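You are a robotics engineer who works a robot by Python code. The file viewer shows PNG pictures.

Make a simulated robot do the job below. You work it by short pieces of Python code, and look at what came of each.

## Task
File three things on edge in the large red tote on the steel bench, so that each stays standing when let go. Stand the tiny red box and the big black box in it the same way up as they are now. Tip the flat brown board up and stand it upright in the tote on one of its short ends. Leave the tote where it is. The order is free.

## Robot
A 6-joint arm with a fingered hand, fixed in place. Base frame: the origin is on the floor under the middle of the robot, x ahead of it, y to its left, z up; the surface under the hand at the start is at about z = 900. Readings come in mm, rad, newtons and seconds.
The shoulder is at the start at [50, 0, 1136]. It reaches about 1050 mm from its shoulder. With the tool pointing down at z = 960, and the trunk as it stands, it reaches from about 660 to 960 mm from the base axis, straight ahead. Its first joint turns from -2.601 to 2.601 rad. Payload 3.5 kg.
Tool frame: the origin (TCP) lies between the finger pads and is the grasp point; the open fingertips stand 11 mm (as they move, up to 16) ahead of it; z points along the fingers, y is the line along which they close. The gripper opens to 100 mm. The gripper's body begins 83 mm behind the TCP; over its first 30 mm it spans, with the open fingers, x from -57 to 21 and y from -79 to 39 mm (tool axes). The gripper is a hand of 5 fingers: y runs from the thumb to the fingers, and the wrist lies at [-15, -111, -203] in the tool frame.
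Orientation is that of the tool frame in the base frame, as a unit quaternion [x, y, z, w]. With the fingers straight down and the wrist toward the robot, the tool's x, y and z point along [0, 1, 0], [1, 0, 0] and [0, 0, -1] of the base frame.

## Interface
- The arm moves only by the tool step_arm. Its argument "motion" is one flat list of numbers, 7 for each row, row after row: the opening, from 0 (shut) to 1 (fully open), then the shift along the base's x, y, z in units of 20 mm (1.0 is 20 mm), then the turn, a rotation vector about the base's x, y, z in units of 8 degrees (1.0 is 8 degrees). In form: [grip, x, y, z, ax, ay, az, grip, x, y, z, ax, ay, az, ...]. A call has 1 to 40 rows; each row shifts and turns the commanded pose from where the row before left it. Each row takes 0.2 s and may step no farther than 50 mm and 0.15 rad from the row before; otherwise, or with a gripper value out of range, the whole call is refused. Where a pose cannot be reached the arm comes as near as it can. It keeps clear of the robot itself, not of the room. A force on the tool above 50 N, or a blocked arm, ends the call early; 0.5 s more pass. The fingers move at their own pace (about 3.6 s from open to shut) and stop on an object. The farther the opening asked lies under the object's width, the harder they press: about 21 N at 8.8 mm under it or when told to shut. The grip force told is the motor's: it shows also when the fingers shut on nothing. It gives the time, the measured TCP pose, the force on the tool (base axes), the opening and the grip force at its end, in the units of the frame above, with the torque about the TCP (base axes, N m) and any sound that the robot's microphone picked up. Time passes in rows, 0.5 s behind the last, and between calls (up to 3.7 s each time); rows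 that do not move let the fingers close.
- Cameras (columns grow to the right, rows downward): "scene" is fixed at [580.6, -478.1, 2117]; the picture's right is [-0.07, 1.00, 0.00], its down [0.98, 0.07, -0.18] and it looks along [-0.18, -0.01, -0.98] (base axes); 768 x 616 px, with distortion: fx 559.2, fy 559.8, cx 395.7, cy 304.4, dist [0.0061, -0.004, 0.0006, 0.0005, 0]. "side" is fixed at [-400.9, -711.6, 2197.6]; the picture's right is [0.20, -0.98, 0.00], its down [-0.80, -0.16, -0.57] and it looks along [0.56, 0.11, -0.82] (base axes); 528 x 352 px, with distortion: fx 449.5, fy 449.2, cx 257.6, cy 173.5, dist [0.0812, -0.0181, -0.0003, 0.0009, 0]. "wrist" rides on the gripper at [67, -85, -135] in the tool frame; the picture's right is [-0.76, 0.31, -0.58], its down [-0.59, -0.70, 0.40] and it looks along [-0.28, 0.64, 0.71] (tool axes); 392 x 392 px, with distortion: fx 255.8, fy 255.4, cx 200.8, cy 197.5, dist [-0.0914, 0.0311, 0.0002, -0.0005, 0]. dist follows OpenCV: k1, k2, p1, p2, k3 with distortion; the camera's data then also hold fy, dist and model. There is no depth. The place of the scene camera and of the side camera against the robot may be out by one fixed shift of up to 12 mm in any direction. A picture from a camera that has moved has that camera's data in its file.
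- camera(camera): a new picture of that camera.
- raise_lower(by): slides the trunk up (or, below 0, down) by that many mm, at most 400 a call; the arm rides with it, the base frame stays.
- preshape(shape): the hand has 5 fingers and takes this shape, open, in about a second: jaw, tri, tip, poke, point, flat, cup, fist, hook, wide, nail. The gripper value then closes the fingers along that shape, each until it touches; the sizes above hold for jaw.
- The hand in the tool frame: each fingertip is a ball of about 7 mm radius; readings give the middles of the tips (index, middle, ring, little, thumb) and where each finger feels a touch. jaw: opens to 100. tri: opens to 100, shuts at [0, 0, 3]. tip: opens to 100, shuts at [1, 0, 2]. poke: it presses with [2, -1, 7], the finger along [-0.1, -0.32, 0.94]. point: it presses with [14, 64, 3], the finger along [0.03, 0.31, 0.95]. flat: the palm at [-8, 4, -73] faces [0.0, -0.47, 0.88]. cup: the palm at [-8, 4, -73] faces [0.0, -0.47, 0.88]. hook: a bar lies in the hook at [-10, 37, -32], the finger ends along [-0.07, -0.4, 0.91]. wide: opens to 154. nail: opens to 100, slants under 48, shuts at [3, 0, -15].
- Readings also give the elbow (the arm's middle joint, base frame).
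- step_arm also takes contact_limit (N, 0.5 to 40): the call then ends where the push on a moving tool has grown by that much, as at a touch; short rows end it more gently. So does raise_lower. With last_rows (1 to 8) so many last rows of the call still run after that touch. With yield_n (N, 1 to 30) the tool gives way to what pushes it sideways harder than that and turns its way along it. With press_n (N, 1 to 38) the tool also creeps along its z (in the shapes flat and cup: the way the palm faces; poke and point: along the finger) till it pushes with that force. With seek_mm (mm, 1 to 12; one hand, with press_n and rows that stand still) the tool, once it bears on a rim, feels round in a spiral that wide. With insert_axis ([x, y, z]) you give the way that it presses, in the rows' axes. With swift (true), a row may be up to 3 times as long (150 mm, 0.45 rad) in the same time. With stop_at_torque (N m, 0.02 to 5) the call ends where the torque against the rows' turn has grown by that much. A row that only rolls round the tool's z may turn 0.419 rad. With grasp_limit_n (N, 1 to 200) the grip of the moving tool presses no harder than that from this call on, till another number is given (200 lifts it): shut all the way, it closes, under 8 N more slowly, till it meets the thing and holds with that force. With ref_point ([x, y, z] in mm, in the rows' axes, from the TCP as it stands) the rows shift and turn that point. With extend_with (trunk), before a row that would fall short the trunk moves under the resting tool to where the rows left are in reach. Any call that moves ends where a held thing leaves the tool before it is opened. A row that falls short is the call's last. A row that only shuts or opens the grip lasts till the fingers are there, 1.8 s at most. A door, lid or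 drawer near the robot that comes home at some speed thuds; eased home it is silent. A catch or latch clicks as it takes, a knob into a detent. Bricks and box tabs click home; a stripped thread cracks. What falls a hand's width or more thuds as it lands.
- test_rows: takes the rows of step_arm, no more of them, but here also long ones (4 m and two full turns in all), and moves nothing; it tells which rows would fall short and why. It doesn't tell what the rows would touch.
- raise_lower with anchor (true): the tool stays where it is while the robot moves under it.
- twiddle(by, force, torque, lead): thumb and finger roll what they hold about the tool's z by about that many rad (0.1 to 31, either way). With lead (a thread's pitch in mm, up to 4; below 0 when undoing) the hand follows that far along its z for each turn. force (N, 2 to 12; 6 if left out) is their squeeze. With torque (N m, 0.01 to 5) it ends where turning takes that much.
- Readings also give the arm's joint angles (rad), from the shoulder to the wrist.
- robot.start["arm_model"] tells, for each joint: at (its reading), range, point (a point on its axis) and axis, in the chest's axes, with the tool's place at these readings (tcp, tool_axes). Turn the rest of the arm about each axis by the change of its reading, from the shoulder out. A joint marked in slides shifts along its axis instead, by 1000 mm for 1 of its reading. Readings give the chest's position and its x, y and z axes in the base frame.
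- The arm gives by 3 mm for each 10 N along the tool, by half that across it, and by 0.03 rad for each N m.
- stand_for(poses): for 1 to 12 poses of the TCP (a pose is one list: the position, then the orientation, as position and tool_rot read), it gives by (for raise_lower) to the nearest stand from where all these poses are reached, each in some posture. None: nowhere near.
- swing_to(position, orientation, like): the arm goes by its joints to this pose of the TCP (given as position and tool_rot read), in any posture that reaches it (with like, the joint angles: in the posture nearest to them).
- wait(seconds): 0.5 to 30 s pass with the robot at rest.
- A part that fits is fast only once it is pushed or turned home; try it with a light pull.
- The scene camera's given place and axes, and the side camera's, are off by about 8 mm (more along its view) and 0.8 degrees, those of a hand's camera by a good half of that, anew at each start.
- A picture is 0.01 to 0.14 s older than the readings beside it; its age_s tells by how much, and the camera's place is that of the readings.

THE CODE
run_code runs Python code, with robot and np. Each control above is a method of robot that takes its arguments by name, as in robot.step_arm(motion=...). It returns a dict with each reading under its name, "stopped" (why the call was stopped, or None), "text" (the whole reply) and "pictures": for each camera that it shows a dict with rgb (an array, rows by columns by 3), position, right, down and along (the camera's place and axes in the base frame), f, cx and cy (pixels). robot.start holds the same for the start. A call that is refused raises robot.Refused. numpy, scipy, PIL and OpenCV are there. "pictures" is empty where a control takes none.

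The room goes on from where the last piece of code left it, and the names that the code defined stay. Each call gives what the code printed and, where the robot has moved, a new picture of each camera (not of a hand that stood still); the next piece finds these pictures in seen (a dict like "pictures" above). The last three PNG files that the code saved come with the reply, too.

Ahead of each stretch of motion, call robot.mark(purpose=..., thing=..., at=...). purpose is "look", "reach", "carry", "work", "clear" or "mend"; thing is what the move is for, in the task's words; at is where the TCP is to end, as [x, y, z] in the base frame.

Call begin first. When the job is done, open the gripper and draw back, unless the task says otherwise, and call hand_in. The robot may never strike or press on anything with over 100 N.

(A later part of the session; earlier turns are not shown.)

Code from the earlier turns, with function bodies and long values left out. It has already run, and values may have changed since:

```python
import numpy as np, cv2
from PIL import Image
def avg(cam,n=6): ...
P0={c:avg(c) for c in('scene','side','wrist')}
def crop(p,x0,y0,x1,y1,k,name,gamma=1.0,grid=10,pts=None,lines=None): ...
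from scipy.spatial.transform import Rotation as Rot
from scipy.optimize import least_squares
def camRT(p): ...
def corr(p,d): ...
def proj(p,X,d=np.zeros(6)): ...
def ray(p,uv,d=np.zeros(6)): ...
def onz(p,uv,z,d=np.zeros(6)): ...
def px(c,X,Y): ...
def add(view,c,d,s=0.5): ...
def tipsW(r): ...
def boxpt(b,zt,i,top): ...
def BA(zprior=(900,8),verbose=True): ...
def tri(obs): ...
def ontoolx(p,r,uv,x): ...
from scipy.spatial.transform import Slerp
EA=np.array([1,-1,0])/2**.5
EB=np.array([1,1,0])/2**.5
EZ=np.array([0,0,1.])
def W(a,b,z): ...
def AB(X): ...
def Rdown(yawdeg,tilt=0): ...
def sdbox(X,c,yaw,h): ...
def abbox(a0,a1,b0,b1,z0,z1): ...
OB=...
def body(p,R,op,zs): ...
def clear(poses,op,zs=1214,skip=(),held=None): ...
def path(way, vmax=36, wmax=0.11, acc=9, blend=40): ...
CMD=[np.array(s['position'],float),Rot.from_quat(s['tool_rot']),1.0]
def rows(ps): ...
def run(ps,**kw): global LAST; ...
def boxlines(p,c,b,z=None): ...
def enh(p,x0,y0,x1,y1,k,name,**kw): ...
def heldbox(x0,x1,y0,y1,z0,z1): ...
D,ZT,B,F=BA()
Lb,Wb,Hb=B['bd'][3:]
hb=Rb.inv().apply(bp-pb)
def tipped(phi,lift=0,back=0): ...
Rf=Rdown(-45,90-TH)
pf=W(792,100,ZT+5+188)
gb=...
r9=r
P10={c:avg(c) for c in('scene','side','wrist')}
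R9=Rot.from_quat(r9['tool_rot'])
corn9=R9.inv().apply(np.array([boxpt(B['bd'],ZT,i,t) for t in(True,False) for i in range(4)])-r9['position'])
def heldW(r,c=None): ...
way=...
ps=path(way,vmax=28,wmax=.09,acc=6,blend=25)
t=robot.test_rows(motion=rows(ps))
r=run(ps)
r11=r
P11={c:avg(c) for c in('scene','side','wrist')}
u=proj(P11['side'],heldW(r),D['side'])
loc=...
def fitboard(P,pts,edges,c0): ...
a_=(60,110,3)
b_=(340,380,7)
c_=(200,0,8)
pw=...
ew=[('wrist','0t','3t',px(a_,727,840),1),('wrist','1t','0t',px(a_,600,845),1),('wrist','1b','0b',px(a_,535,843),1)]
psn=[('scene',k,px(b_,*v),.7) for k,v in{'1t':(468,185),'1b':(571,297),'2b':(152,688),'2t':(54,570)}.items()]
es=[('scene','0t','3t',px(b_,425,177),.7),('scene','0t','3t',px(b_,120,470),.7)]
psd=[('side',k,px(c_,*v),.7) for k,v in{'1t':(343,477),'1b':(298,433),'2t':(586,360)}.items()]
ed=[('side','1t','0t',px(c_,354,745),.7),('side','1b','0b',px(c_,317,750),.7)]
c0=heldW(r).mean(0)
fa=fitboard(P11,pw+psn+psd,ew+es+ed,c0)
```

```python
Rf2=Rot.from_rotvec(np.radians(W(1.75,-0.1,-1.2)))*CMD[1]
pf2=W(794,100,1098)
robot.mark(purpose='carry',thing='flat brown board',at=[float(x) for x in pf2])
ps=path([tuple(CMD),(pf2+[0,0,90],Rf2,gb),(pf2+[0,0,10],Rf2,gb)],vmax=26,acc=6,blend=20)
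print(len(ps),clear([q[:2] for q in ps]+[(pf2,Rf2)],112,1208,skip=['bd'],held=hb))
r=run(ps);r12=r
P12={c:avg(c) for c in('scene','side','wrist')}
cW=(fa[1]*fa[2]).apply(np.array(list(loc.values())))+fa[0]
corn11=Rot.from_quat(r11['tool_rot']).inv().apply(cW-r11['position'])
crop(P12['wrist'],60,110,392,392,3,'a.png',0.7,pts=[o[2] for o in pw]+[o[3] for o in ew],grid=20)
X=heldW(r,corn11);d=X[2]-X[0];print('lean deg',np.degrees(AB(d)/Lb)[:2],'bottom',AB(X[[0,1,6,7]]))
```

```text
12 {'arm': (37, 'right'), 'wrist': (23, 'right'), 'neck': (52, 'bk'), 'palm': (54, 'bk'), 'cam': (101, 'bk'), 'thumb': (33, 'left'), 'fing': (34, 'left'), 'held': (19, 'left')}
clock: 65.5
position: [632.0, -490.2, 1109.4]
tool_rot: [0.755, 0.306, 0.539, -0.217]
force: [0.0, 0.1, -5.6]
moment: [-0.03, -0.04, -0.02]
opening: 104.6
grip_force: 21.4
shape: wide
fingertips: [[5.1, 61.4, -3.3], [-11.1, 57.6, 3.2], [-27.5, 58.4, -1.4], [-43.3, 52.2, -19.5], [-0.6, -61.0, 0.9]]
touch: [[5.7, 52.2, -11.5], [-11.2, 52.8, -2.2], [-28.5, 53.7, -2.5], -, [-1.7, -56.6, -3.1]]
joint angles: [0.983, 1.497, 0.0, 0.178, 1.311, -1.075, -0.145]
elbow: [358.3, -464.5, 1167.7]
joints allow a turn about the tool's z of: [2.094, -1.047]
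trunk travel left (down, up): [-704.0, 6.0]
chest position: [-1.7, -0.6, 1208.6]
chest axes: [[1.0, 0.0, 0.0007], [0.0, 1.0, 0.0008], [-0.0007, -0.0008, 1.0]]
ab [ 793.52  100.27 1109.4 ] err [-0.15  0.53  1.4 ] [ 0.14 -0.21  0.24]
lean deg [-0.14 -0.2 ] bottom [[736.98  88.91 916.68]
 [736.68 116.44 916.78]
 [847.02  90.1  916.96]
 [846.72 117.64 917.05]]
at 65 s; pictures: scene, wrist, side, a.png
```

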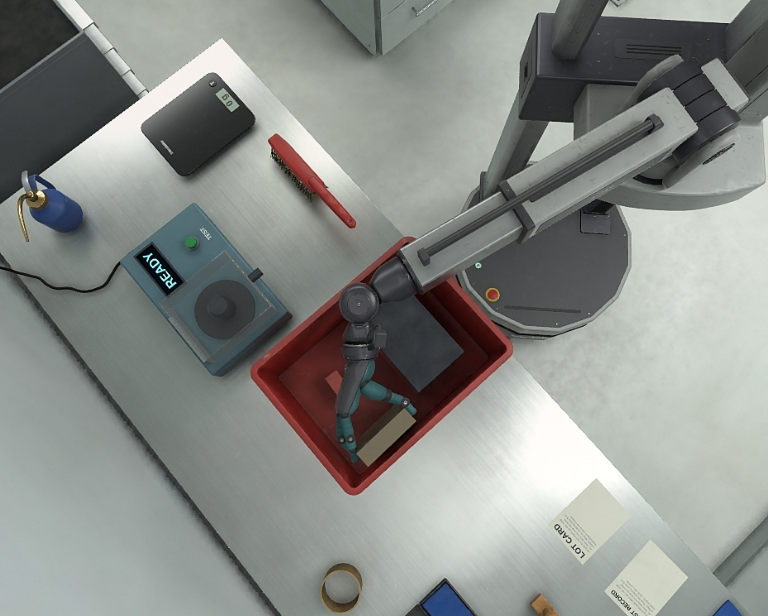

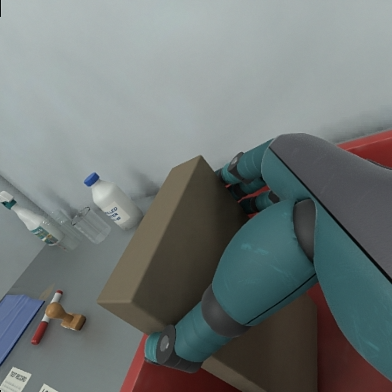

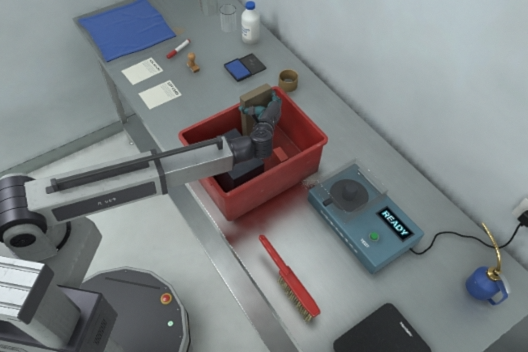

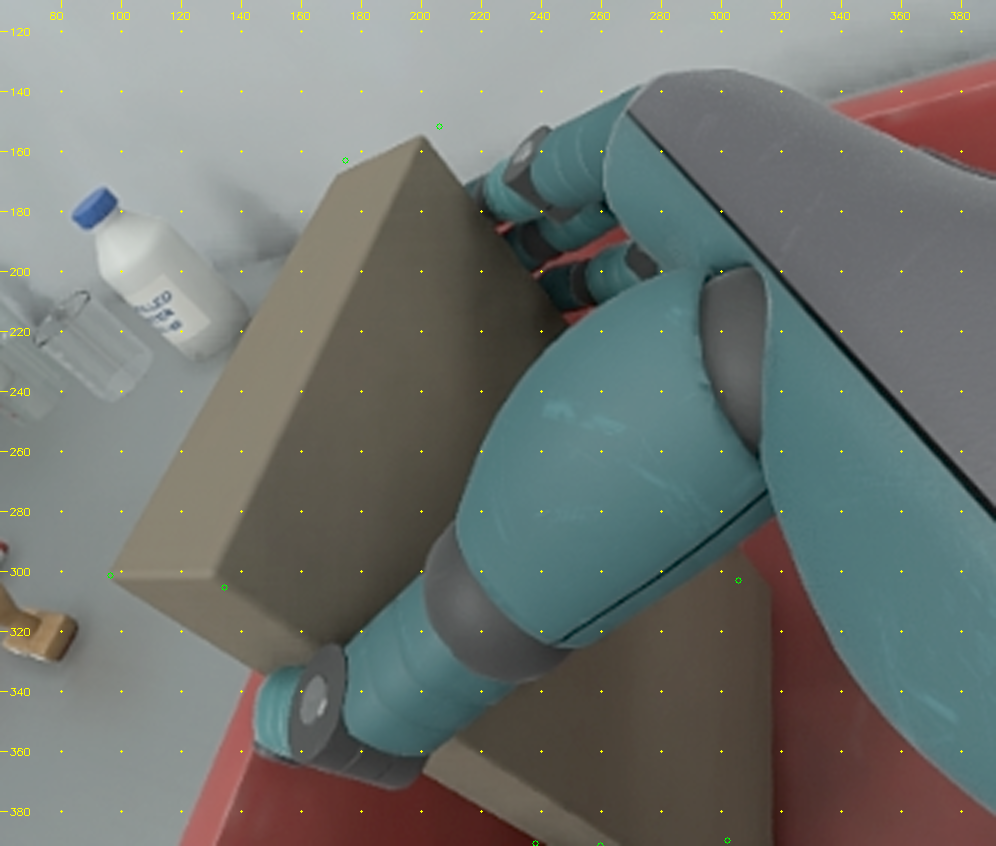

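```python
pw=[('wrist',k,px(a_,*v),1) for k,v in{'1t':(213,577),'2t':(422,134),'2b':(335,175),'1b':(108,577),'3t':(772,592)}.items()]
ew=[('wrist','0t','3t',px(a_,773,840),1),('wrist','1t','0t',px(a_,618,843),1),('wrist','1b','0b',px(a_,543,843),1)]
fw=fitboard(P12,pw,ew,X.mean(0))
now=robot.camera(camera='wrist');print(now['text'])
cW=(fw[1]*fw[2]).apply(np.array(list(loc.values())))+fw[0];print(AB(cW))
crop(P12['scene'],325,370,445,490,7,'b.png',0.6,pts=proj(P12['scene'],cW,D['scene']))
crop(P12['side'],210,70,310,170,9,'c.png',0.6,pts=proj(P12['side'],cW,D['side']))
crop(now['pictures']['wrist'],60,110,392,392,3,'a.png',0.7,pts=[o[2] for o in pw]+[o[3] for o in ew],grid=20)
```

```text
centre ab [ 788.64   96.27 1029.94] rot about a,b,z [-4.43  1.07  2.73] sd [0.23 0.23 0.5 ] rms 0.65
taken
[[ 732.42   71.09  917.92]
 [ 731.09   98.51  915.81]
 [ 736.28   88.89 1146.33]
 [ 734.95  116.31 1144.22]
 [ 846.19   94.04 1144.07]
 [ 844.86  121.45 1141.96]
 [ 842.32   76.24  915.66]
 [ 840.99  103.66  913.55]]
at 65 s; pictures: b.png, c.png, a.png
```

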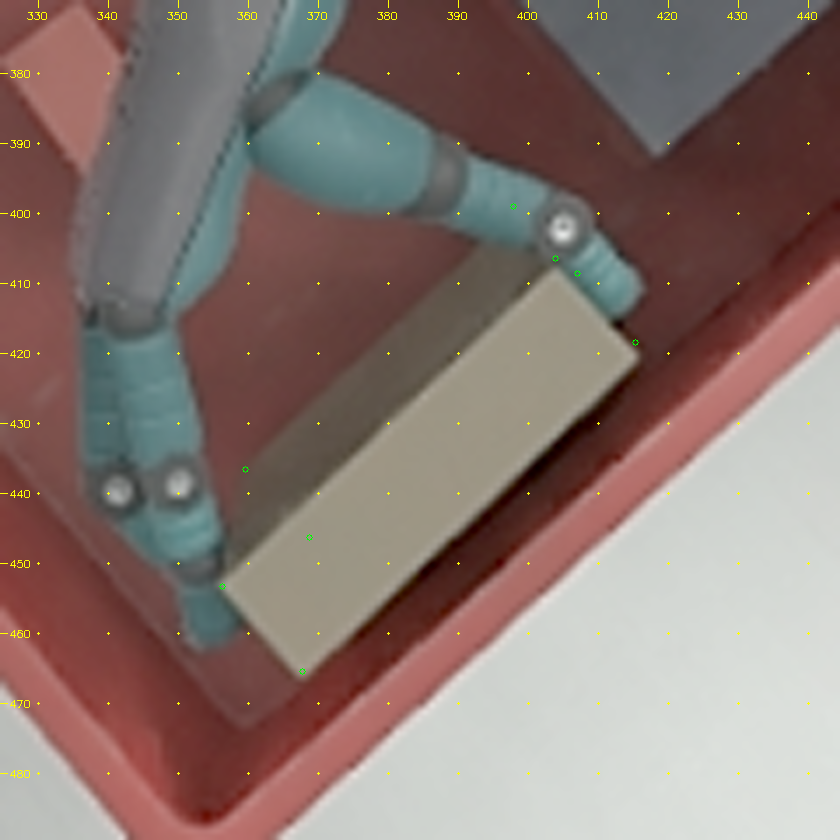

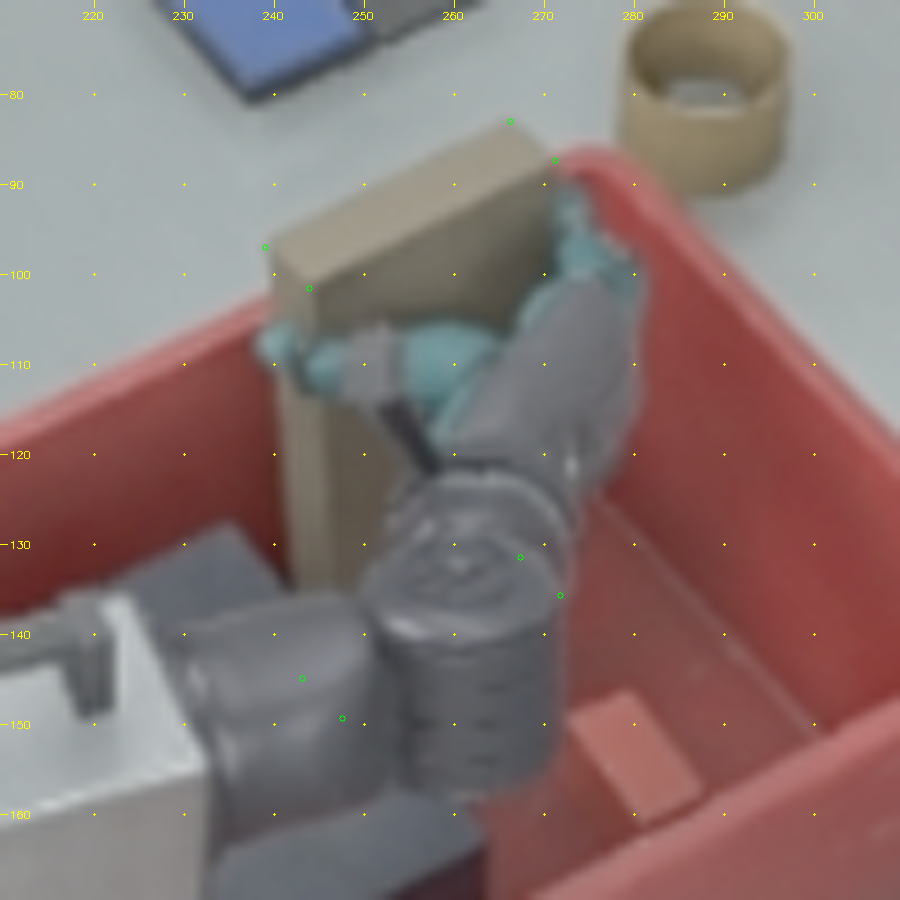

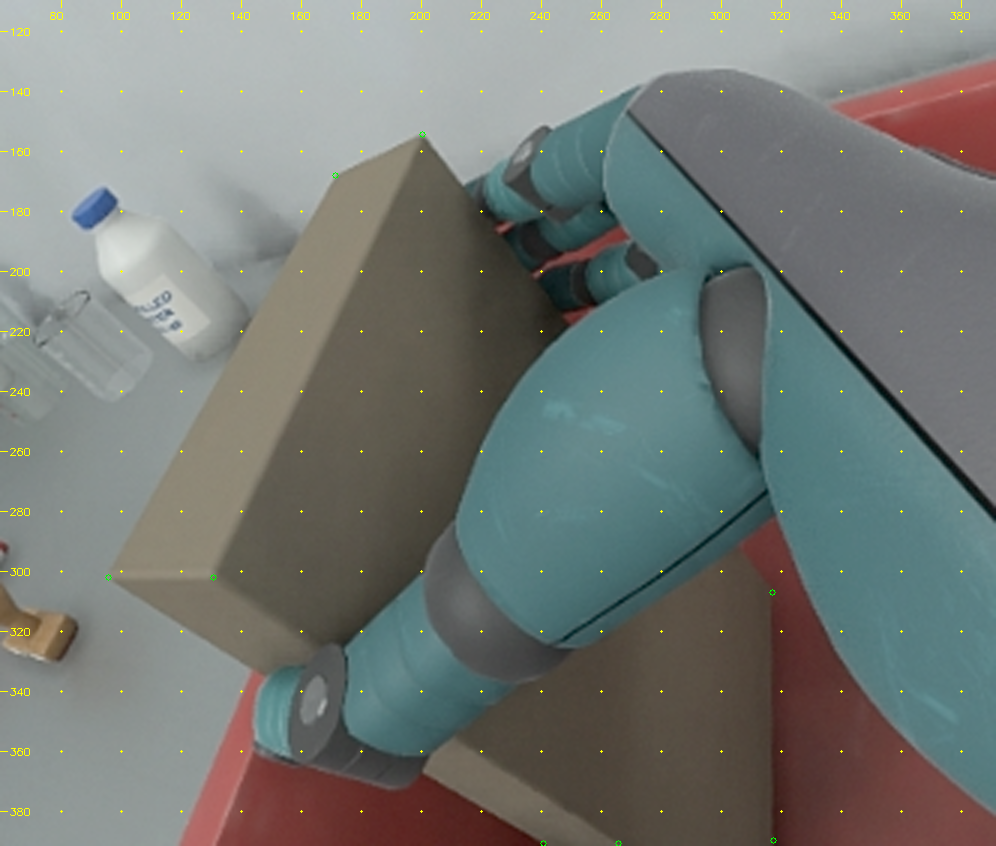

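```python
corn12=Rot.from_quat(r12['tool_rot']).inv().apply(cW-r12['position'])
Rf3=Rot.from_euler('z',-4.5,degrees=True)*Rot.from_rotvec(np.radians(W(4.5,-1.0,0)))*CMD[1]
p3=W(794,99,1105)
X=Rf3.apply(corn12)+p3;print(AB(X))
print(clear([(p3-[0,0,8],Rf3)],112,1208,skip=['bd'],held=corn12),AB(Rf3.apply([-15,-111,-203])+p3))
sl=Slerp([0,1],Rot.concatenate([CMD[1],Rf3]))
ps=[(CMD[0]+(p3-CMD[0])*f,sl(f),gb) for f in(.2,.5,.8,1)]+[(p3-[0,0,2*i],Rf3,gb) for i in range(1,8)]
robot.mark(purpose='carry',thing='flat brown board',at=[float(x) for x in p3-[0,0,7]])
r=run(ps,contact_limit=5);r13=r
P13={c:avg(c) for c in('scene','side','wrist')}
crop(P13['wrist'],60,110,392,392,3,'a.png',0.6,pts=[o[2] for o in pw]+[o[3] for o in ew],grid=20)
```

```text
[[ 735.01   89.    910.92]
 [ 735.98  116.52  910.82]
 [ 735.22   89.77 1140.05]
 [ 736.18  117.28 1139.96]
 [ 845.2    85.9  1139.96]
 [ 846.17  113.42 1139.87]
 [ 845.     85.14  910.83]
 [ 845.96  112.66  910.74]]
{'arm': (24, 'near'), 'wrist': (11, 'right'), 'neck': (37, 'bk'), 'palm': (41, 'bk'), 'cam': (87, 'bk'), 'thumb': (28, 'left'), 'fing': (35, 'far'), 'held': (21, 'left')} [ 662.91  -88.97 1140.19]
clock: 68.1
position: [632.4, -489.5, 1095.5]
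tool_rot: [0.743, 0.275, 0.576, -0.2]
force: [0.7, -0.4, -1.9]
moment: [-0.04, 0.02, 0.01]
opening: 105.5
grip_force: 20.9
shape: wide
fingertips: [[5.1, 61.4, -3.3], [-11.1, 57.6, 3.2], [-27.7, 59.0, -0.2], [-43.3, 52.2, -19.5], [0.3, -60.6, 1.6]]
touch: [[6.7, 53.5, -12.4], [-11.0, 53.1, -3.9], [-27.8, 53.9, -1.5], -, [-0.2, -57.0, -1.1]]
joint angles: [0.977, 1.452, 0.0, 0.164, 1.414, -0.993, -0.188]
elbow: [351.1, -449.4, 1146.9]
joints allow a turn about the tool's z of: [2.269, -1.222]
trunk travel left (down, up): [-704.0, 6.0]
chest position: [-1.9, -0.4, 1208.5]
chest axes: [[1.0, 0.0, 0.0009], [0.0, 1.0, 0.0006], [-0.0009, -0.0006, 1.0]]
stopped in row 11: the force on the tool changed by as much as was asked; the commanded pose now lies on the row's line, as far along as the tool got
ab [ 793.3   101.05 1095.5 ] err [0.95 1.94 4.5 ] [-0.18 -0.    0.5 ]
at 68 s; pictures: scene, wrist, side, a.png
```

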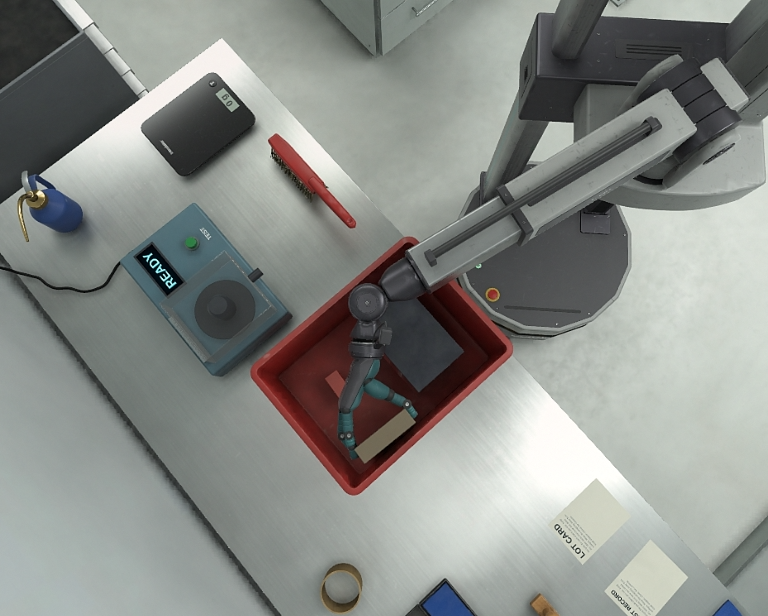

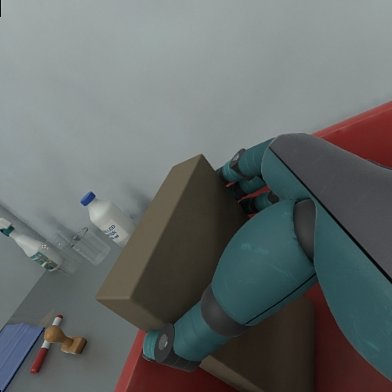

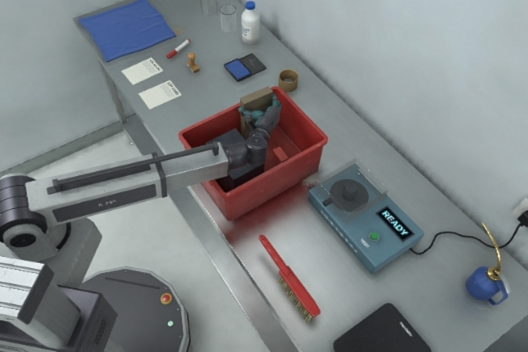

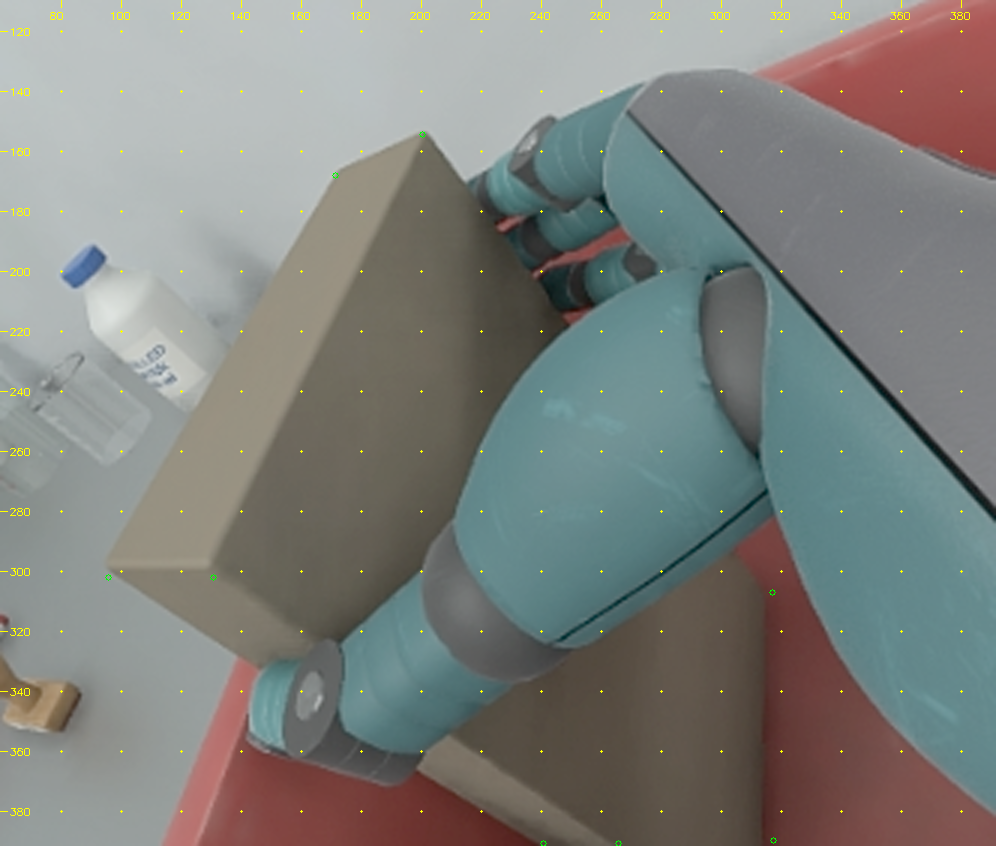

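```python
pw=[('wrist',k,px(a_,*v),1) for k,v in{'1t':(210,568),'2t':(423,131),'2b':(336,173),'1b':(105,567),'3t':(765,589)}.items()]
ew=[('wrist','0t','3t',px(a_,762,840),1),('wrist','1t','0t',px(a_,614,843),1),('wrist','1b','0b',px(a_,540,843),1)]
fw=fitboard(P13,pw,ew,X.mean(0))
cW=(fw[1]*fw[2]).apply(np.array(list(loc.values())))+fw[0];print(AB(cW))
print(AB(tipsW(r)))
crop(P13['scene'],325,370,445,490,7,'b.png',0.6,pts=proj(P13['scene'],cW,D['scene']))
crop(P13['side'],190,70,310,200,7,'c.png',0.6,pts=proj(P13['side'],cW,D['side']))
```

```text
centre ab [ 791.01  103.39 1018.1 ] rot about a,b,z [ 0.14  0.07 -2.02] sd [0.22 0.24 0.5 ] rms 0.66
[[ 735.39   91.87  903.57]
 [ 736.36  119.38  903.63]
 [ 735.66   91.29 1132.7 ]
 [ 736.64  118.81 1132.77]
 [ 845.65   87.41 1132.56]
 [ 846.62  114.92 1132.63]
 [ 845.37   87.98  903.43]
 [ 846.35  115.5   903.49]]
[[ 854.15   93.57 1102.48]
 [ 850.9    96.01 1085.08]
 [ 851.9    88.35 1069.94]
 [ 843.26   66.4  1059.67]
 [ 733.12  108.2  1094.19]]
at 68 s; pictures: b.png, c.png
```

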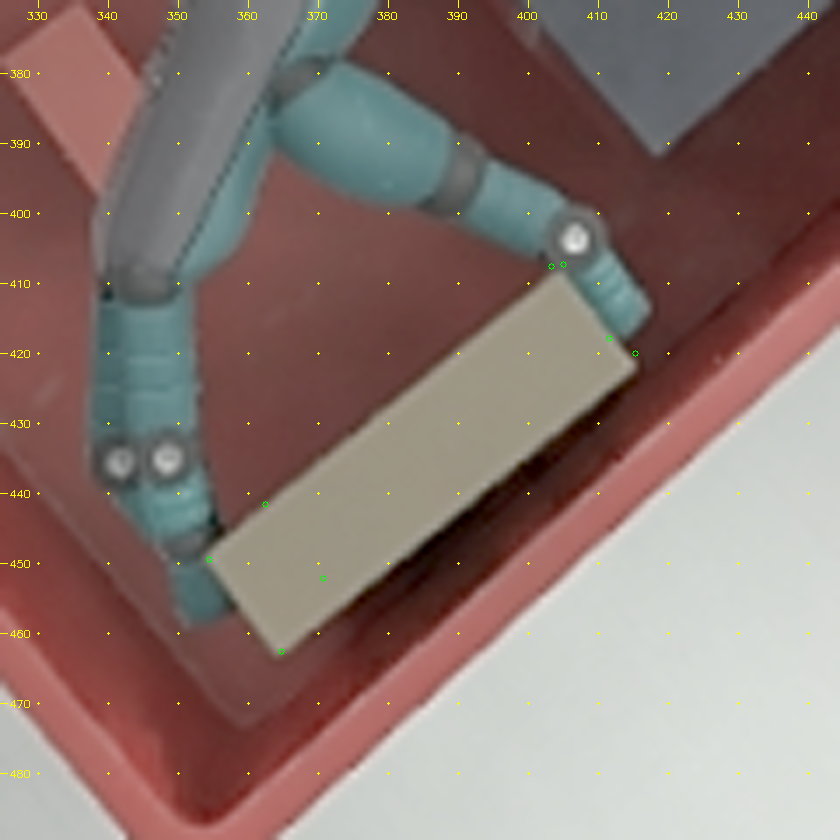

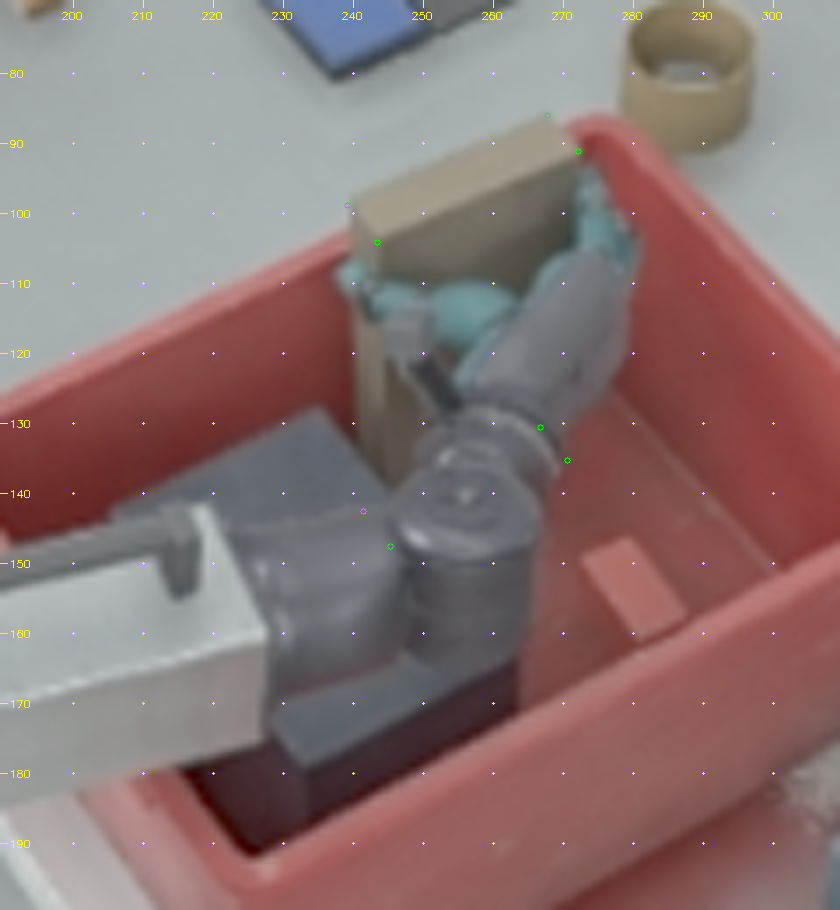

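```python
CMD[0]=np.r_[p3[:2],1095.5];CMD[1]=Rf3
here=CMD[0]-[0,0,.6]
robot.mark(purpose='clear',thing='flat brown board',at=[float(x) for x in here])
r=run([(here,Rf3,o/154) for o in(96,102,107,112,119,127,127)]);r14=r
p=avg('scene');crop(p,325,370,445,490,7,'b.png',0.6,pts=proj(p,cW,D['scene']))
```

```text
clock: 70.4
position: [630.6, -490.4, 1095.9]
tool_rot: [0.744, 0.273, 0.576, -0.2]
force: [0.0, -0.6, -0.1]
mean force: [0.16, -0.16, 0.15]
moment: [0.01, 0.01, -0.02]
opening: 126.4
grip_force: 0.1
shape: wide
fingertips: [[6.2, 69.0, -7.9], [-11.6, 69.8, -4.4], [-27.5, 70.8, -9.3], [-44.3, 66.6, -29.0], [0.4, -71.8, -2.5]]
joint angles: [0.979, 1.45, 0.0, 0.164, 1.414, -0.993, -0.188]
elbow: [352.3, -446.0, 1145.5]
joints allow a turn about the tool's z of: [2.269, -1.222]
trunk travel left (down, up): [-704.0, 6.0]
chest position: [-2.0, -0.3, 1208.6]
chest axes: [[1.0, 0.0, 0.001], [0.0, 1.0, 0.0005], [-0.001, -0.0005, 1.0]]
ab [ 792.67   99.14 1095.9 ] err [-0.85  1.04  1.  ] [-0.07  0.11  0.3 ]
at 70 s; pictures: scene, wrist, side, b.png
```

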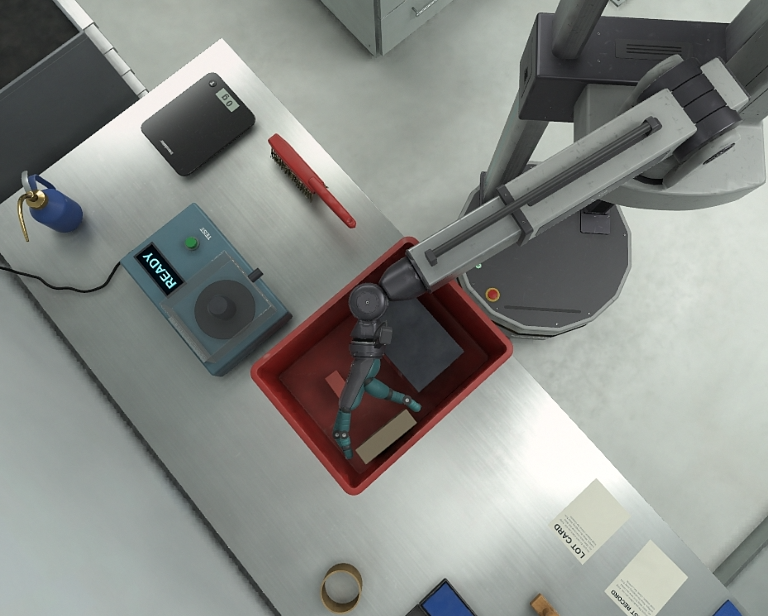

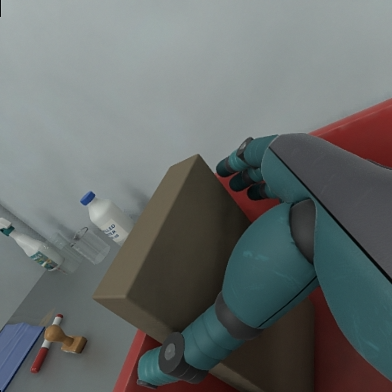

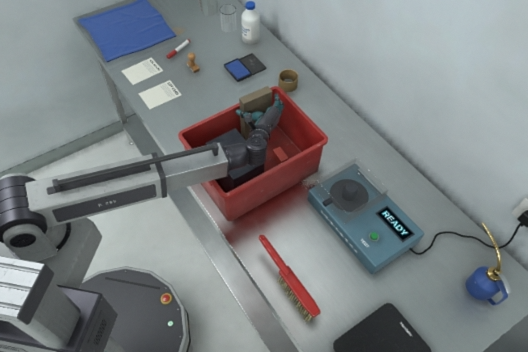

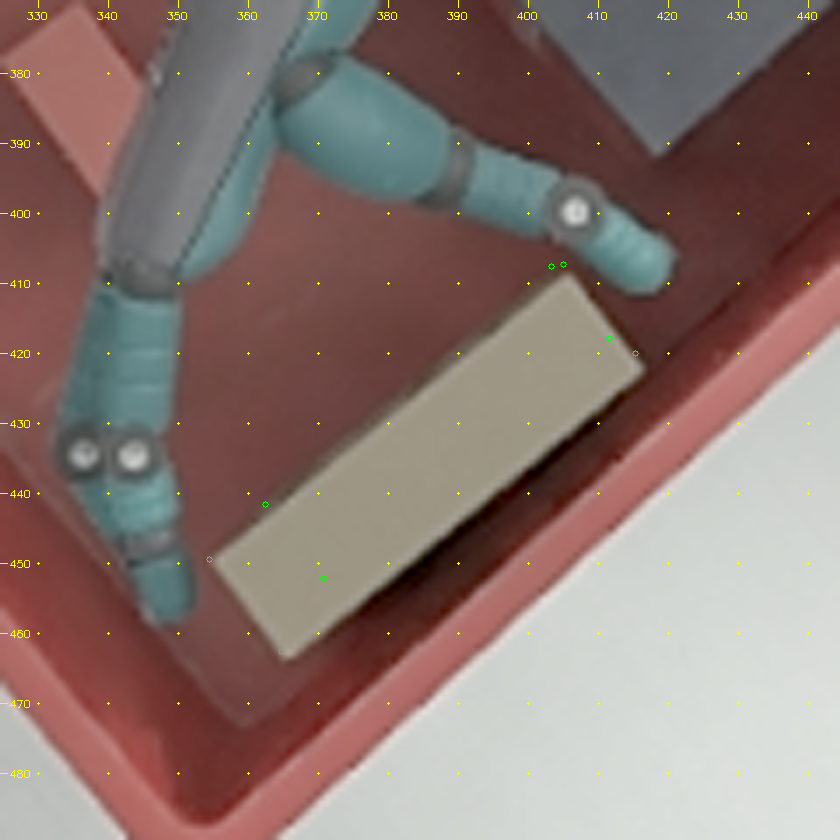

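```python
OB['bd']=(W(791,105,1019),np.radians(-47),np.array([55,14,115.]))
back=-Rf3.as_matrix()[:,2];back[2]=0;back/=np.linalg.norm(back)
go=127/154;end=W(745,-70,1300)
ps=path([(here,Rf3,go),(here+back*25+[0,0,45],Rf3,go),(here+back*60+[0,0,110],Rf3,go),(end,Rf3,.95)],vmax=32,acc=6,blend=25)
print(len(ps),clear([q[:2] for q in ps],127,1208))
t=robot.test_rows(motion=rows(ps));assert 'every row' in t['text']
robot.mark(purpose='clear',thing='flat brown board',at=[float(x) for x in end])
r=run(ps)
PF={c:avg(c) for c in('scene','side')}
crop(PF['scene'],240,225,520,505,4,'a.png',0.6,grid=20)
crop(PF['side'],160,55,340,230,6,'b.png',0.7,grid=20)
Image.fromarray(np.clip(np.abs(PF['scene']['rgb'].astype(int)-P0['scene']['rgb'])*3,0,255).astype(np.uint8)).save('c.png')
```

```text
14 {'arm': (24, 'near'), 'wrist': (10, 'right'), 'neck': (37, 'bk'), 'palm': (40, 'bd'), 'cam': (88, 'bk'), 'thumb': (4, 'bd'), 'fing': (7, 'bd')}
clock: 73.7
position: [476.6, -576.1, 1301.2]
tool_rot: [0.745, 0.27, 0.577, -0.198]
force: [0.4, 0.7, 0.0]
moment: [-0.01, 0.02, -0.02]
opening: 145.9
grip_force: 0.1
shape: wide
fingertips: [[6.6, 77.4, -16.2], [-10.0, 80.5, -12.2], [-27.9, 79.5, -15.8], [-45.8, 72.9, -37.9], [0.0, -81.0, -11.7]]
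joint angles: [1.251, 1.766, 0.0, 0.178, 1.312, -1.321, 0.084]
elbow: [221.9, -521.1, 1315.2]
joints allow a turn about the tool's z of: [1.571, -1.047]
trunk travel left (down, up): [-704.0, 6.0]
chest position: [-2.4, -0.4, 1208.3]
chest axes: [[1.0, 0.0, 0.0013], [0.0, 1.0, 0.0007], [-0.0013, -0.0007, 1.0]]
ab [ 744.37  -70.36 1301.2 ] err [-0.7   0.19  1.2 ] [-0.03  0.1  -0.15]
at 74 s; pictures: scene, wrist, side, a.png, b.png, c.png
```

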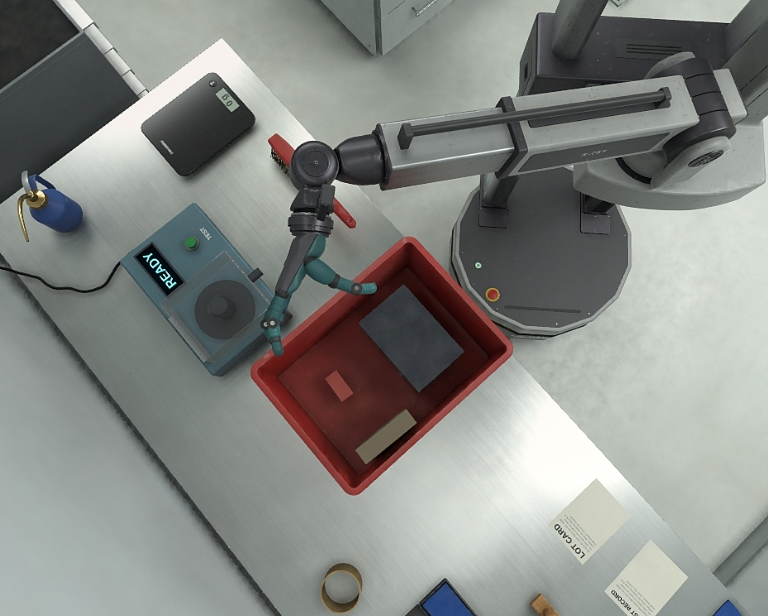

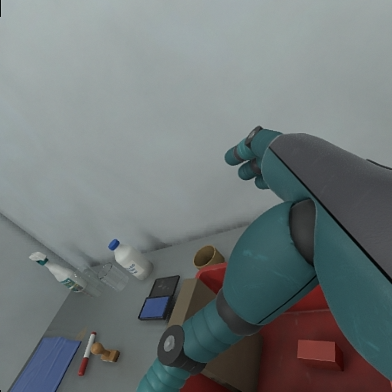

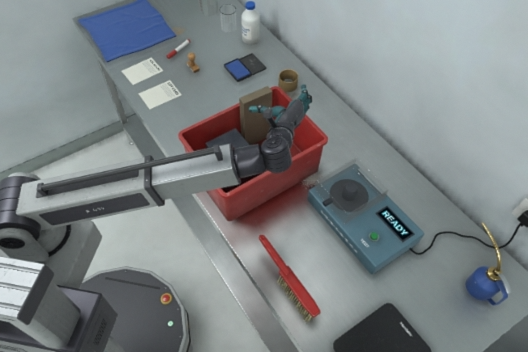

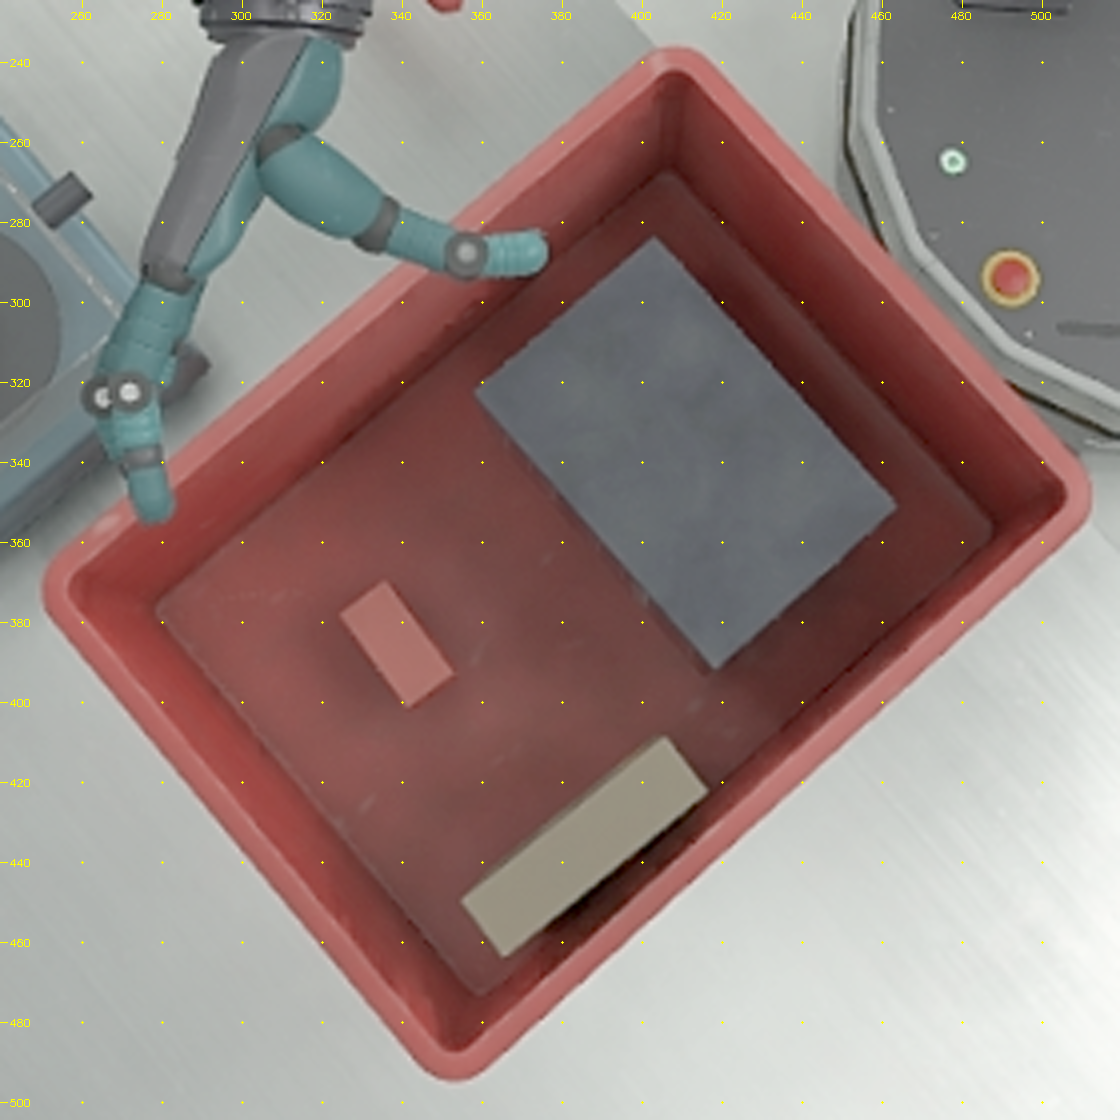

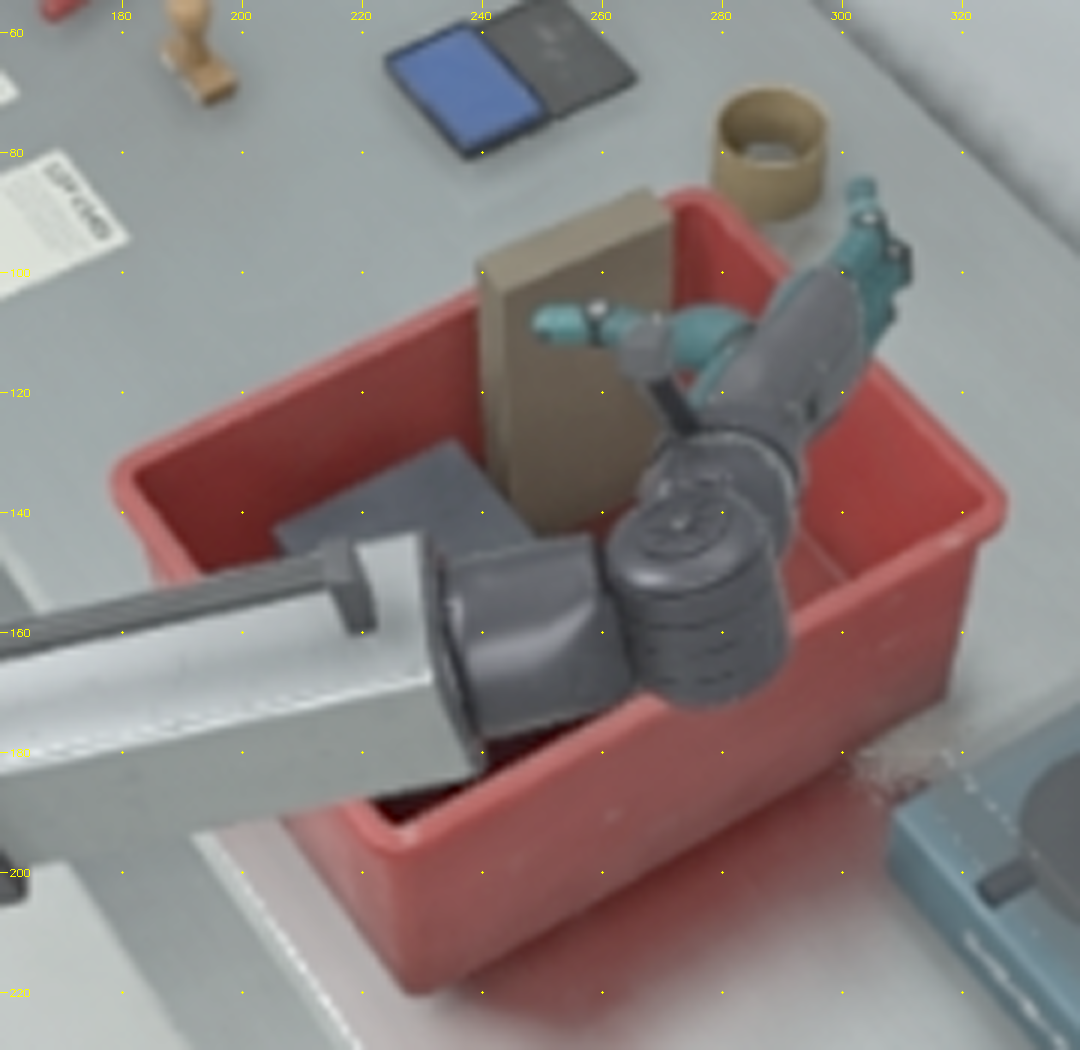

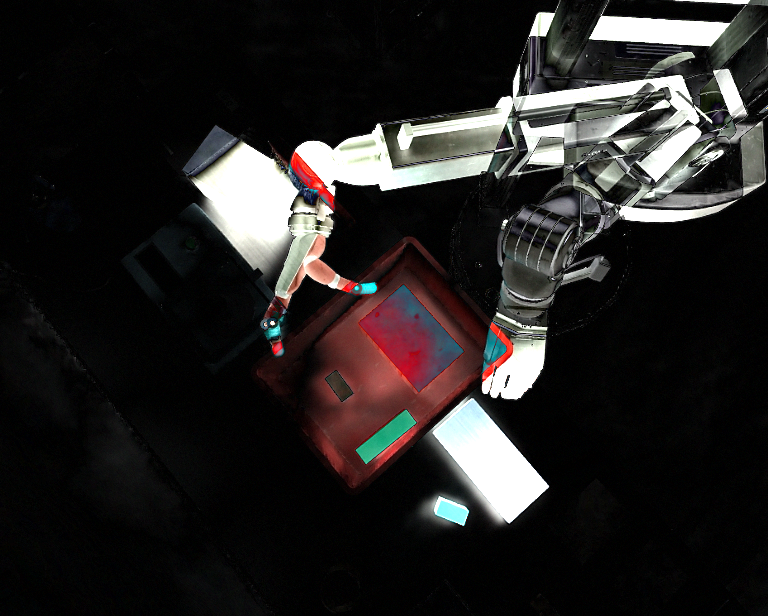

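Request:
hand_in()

```text
Handed in.
```

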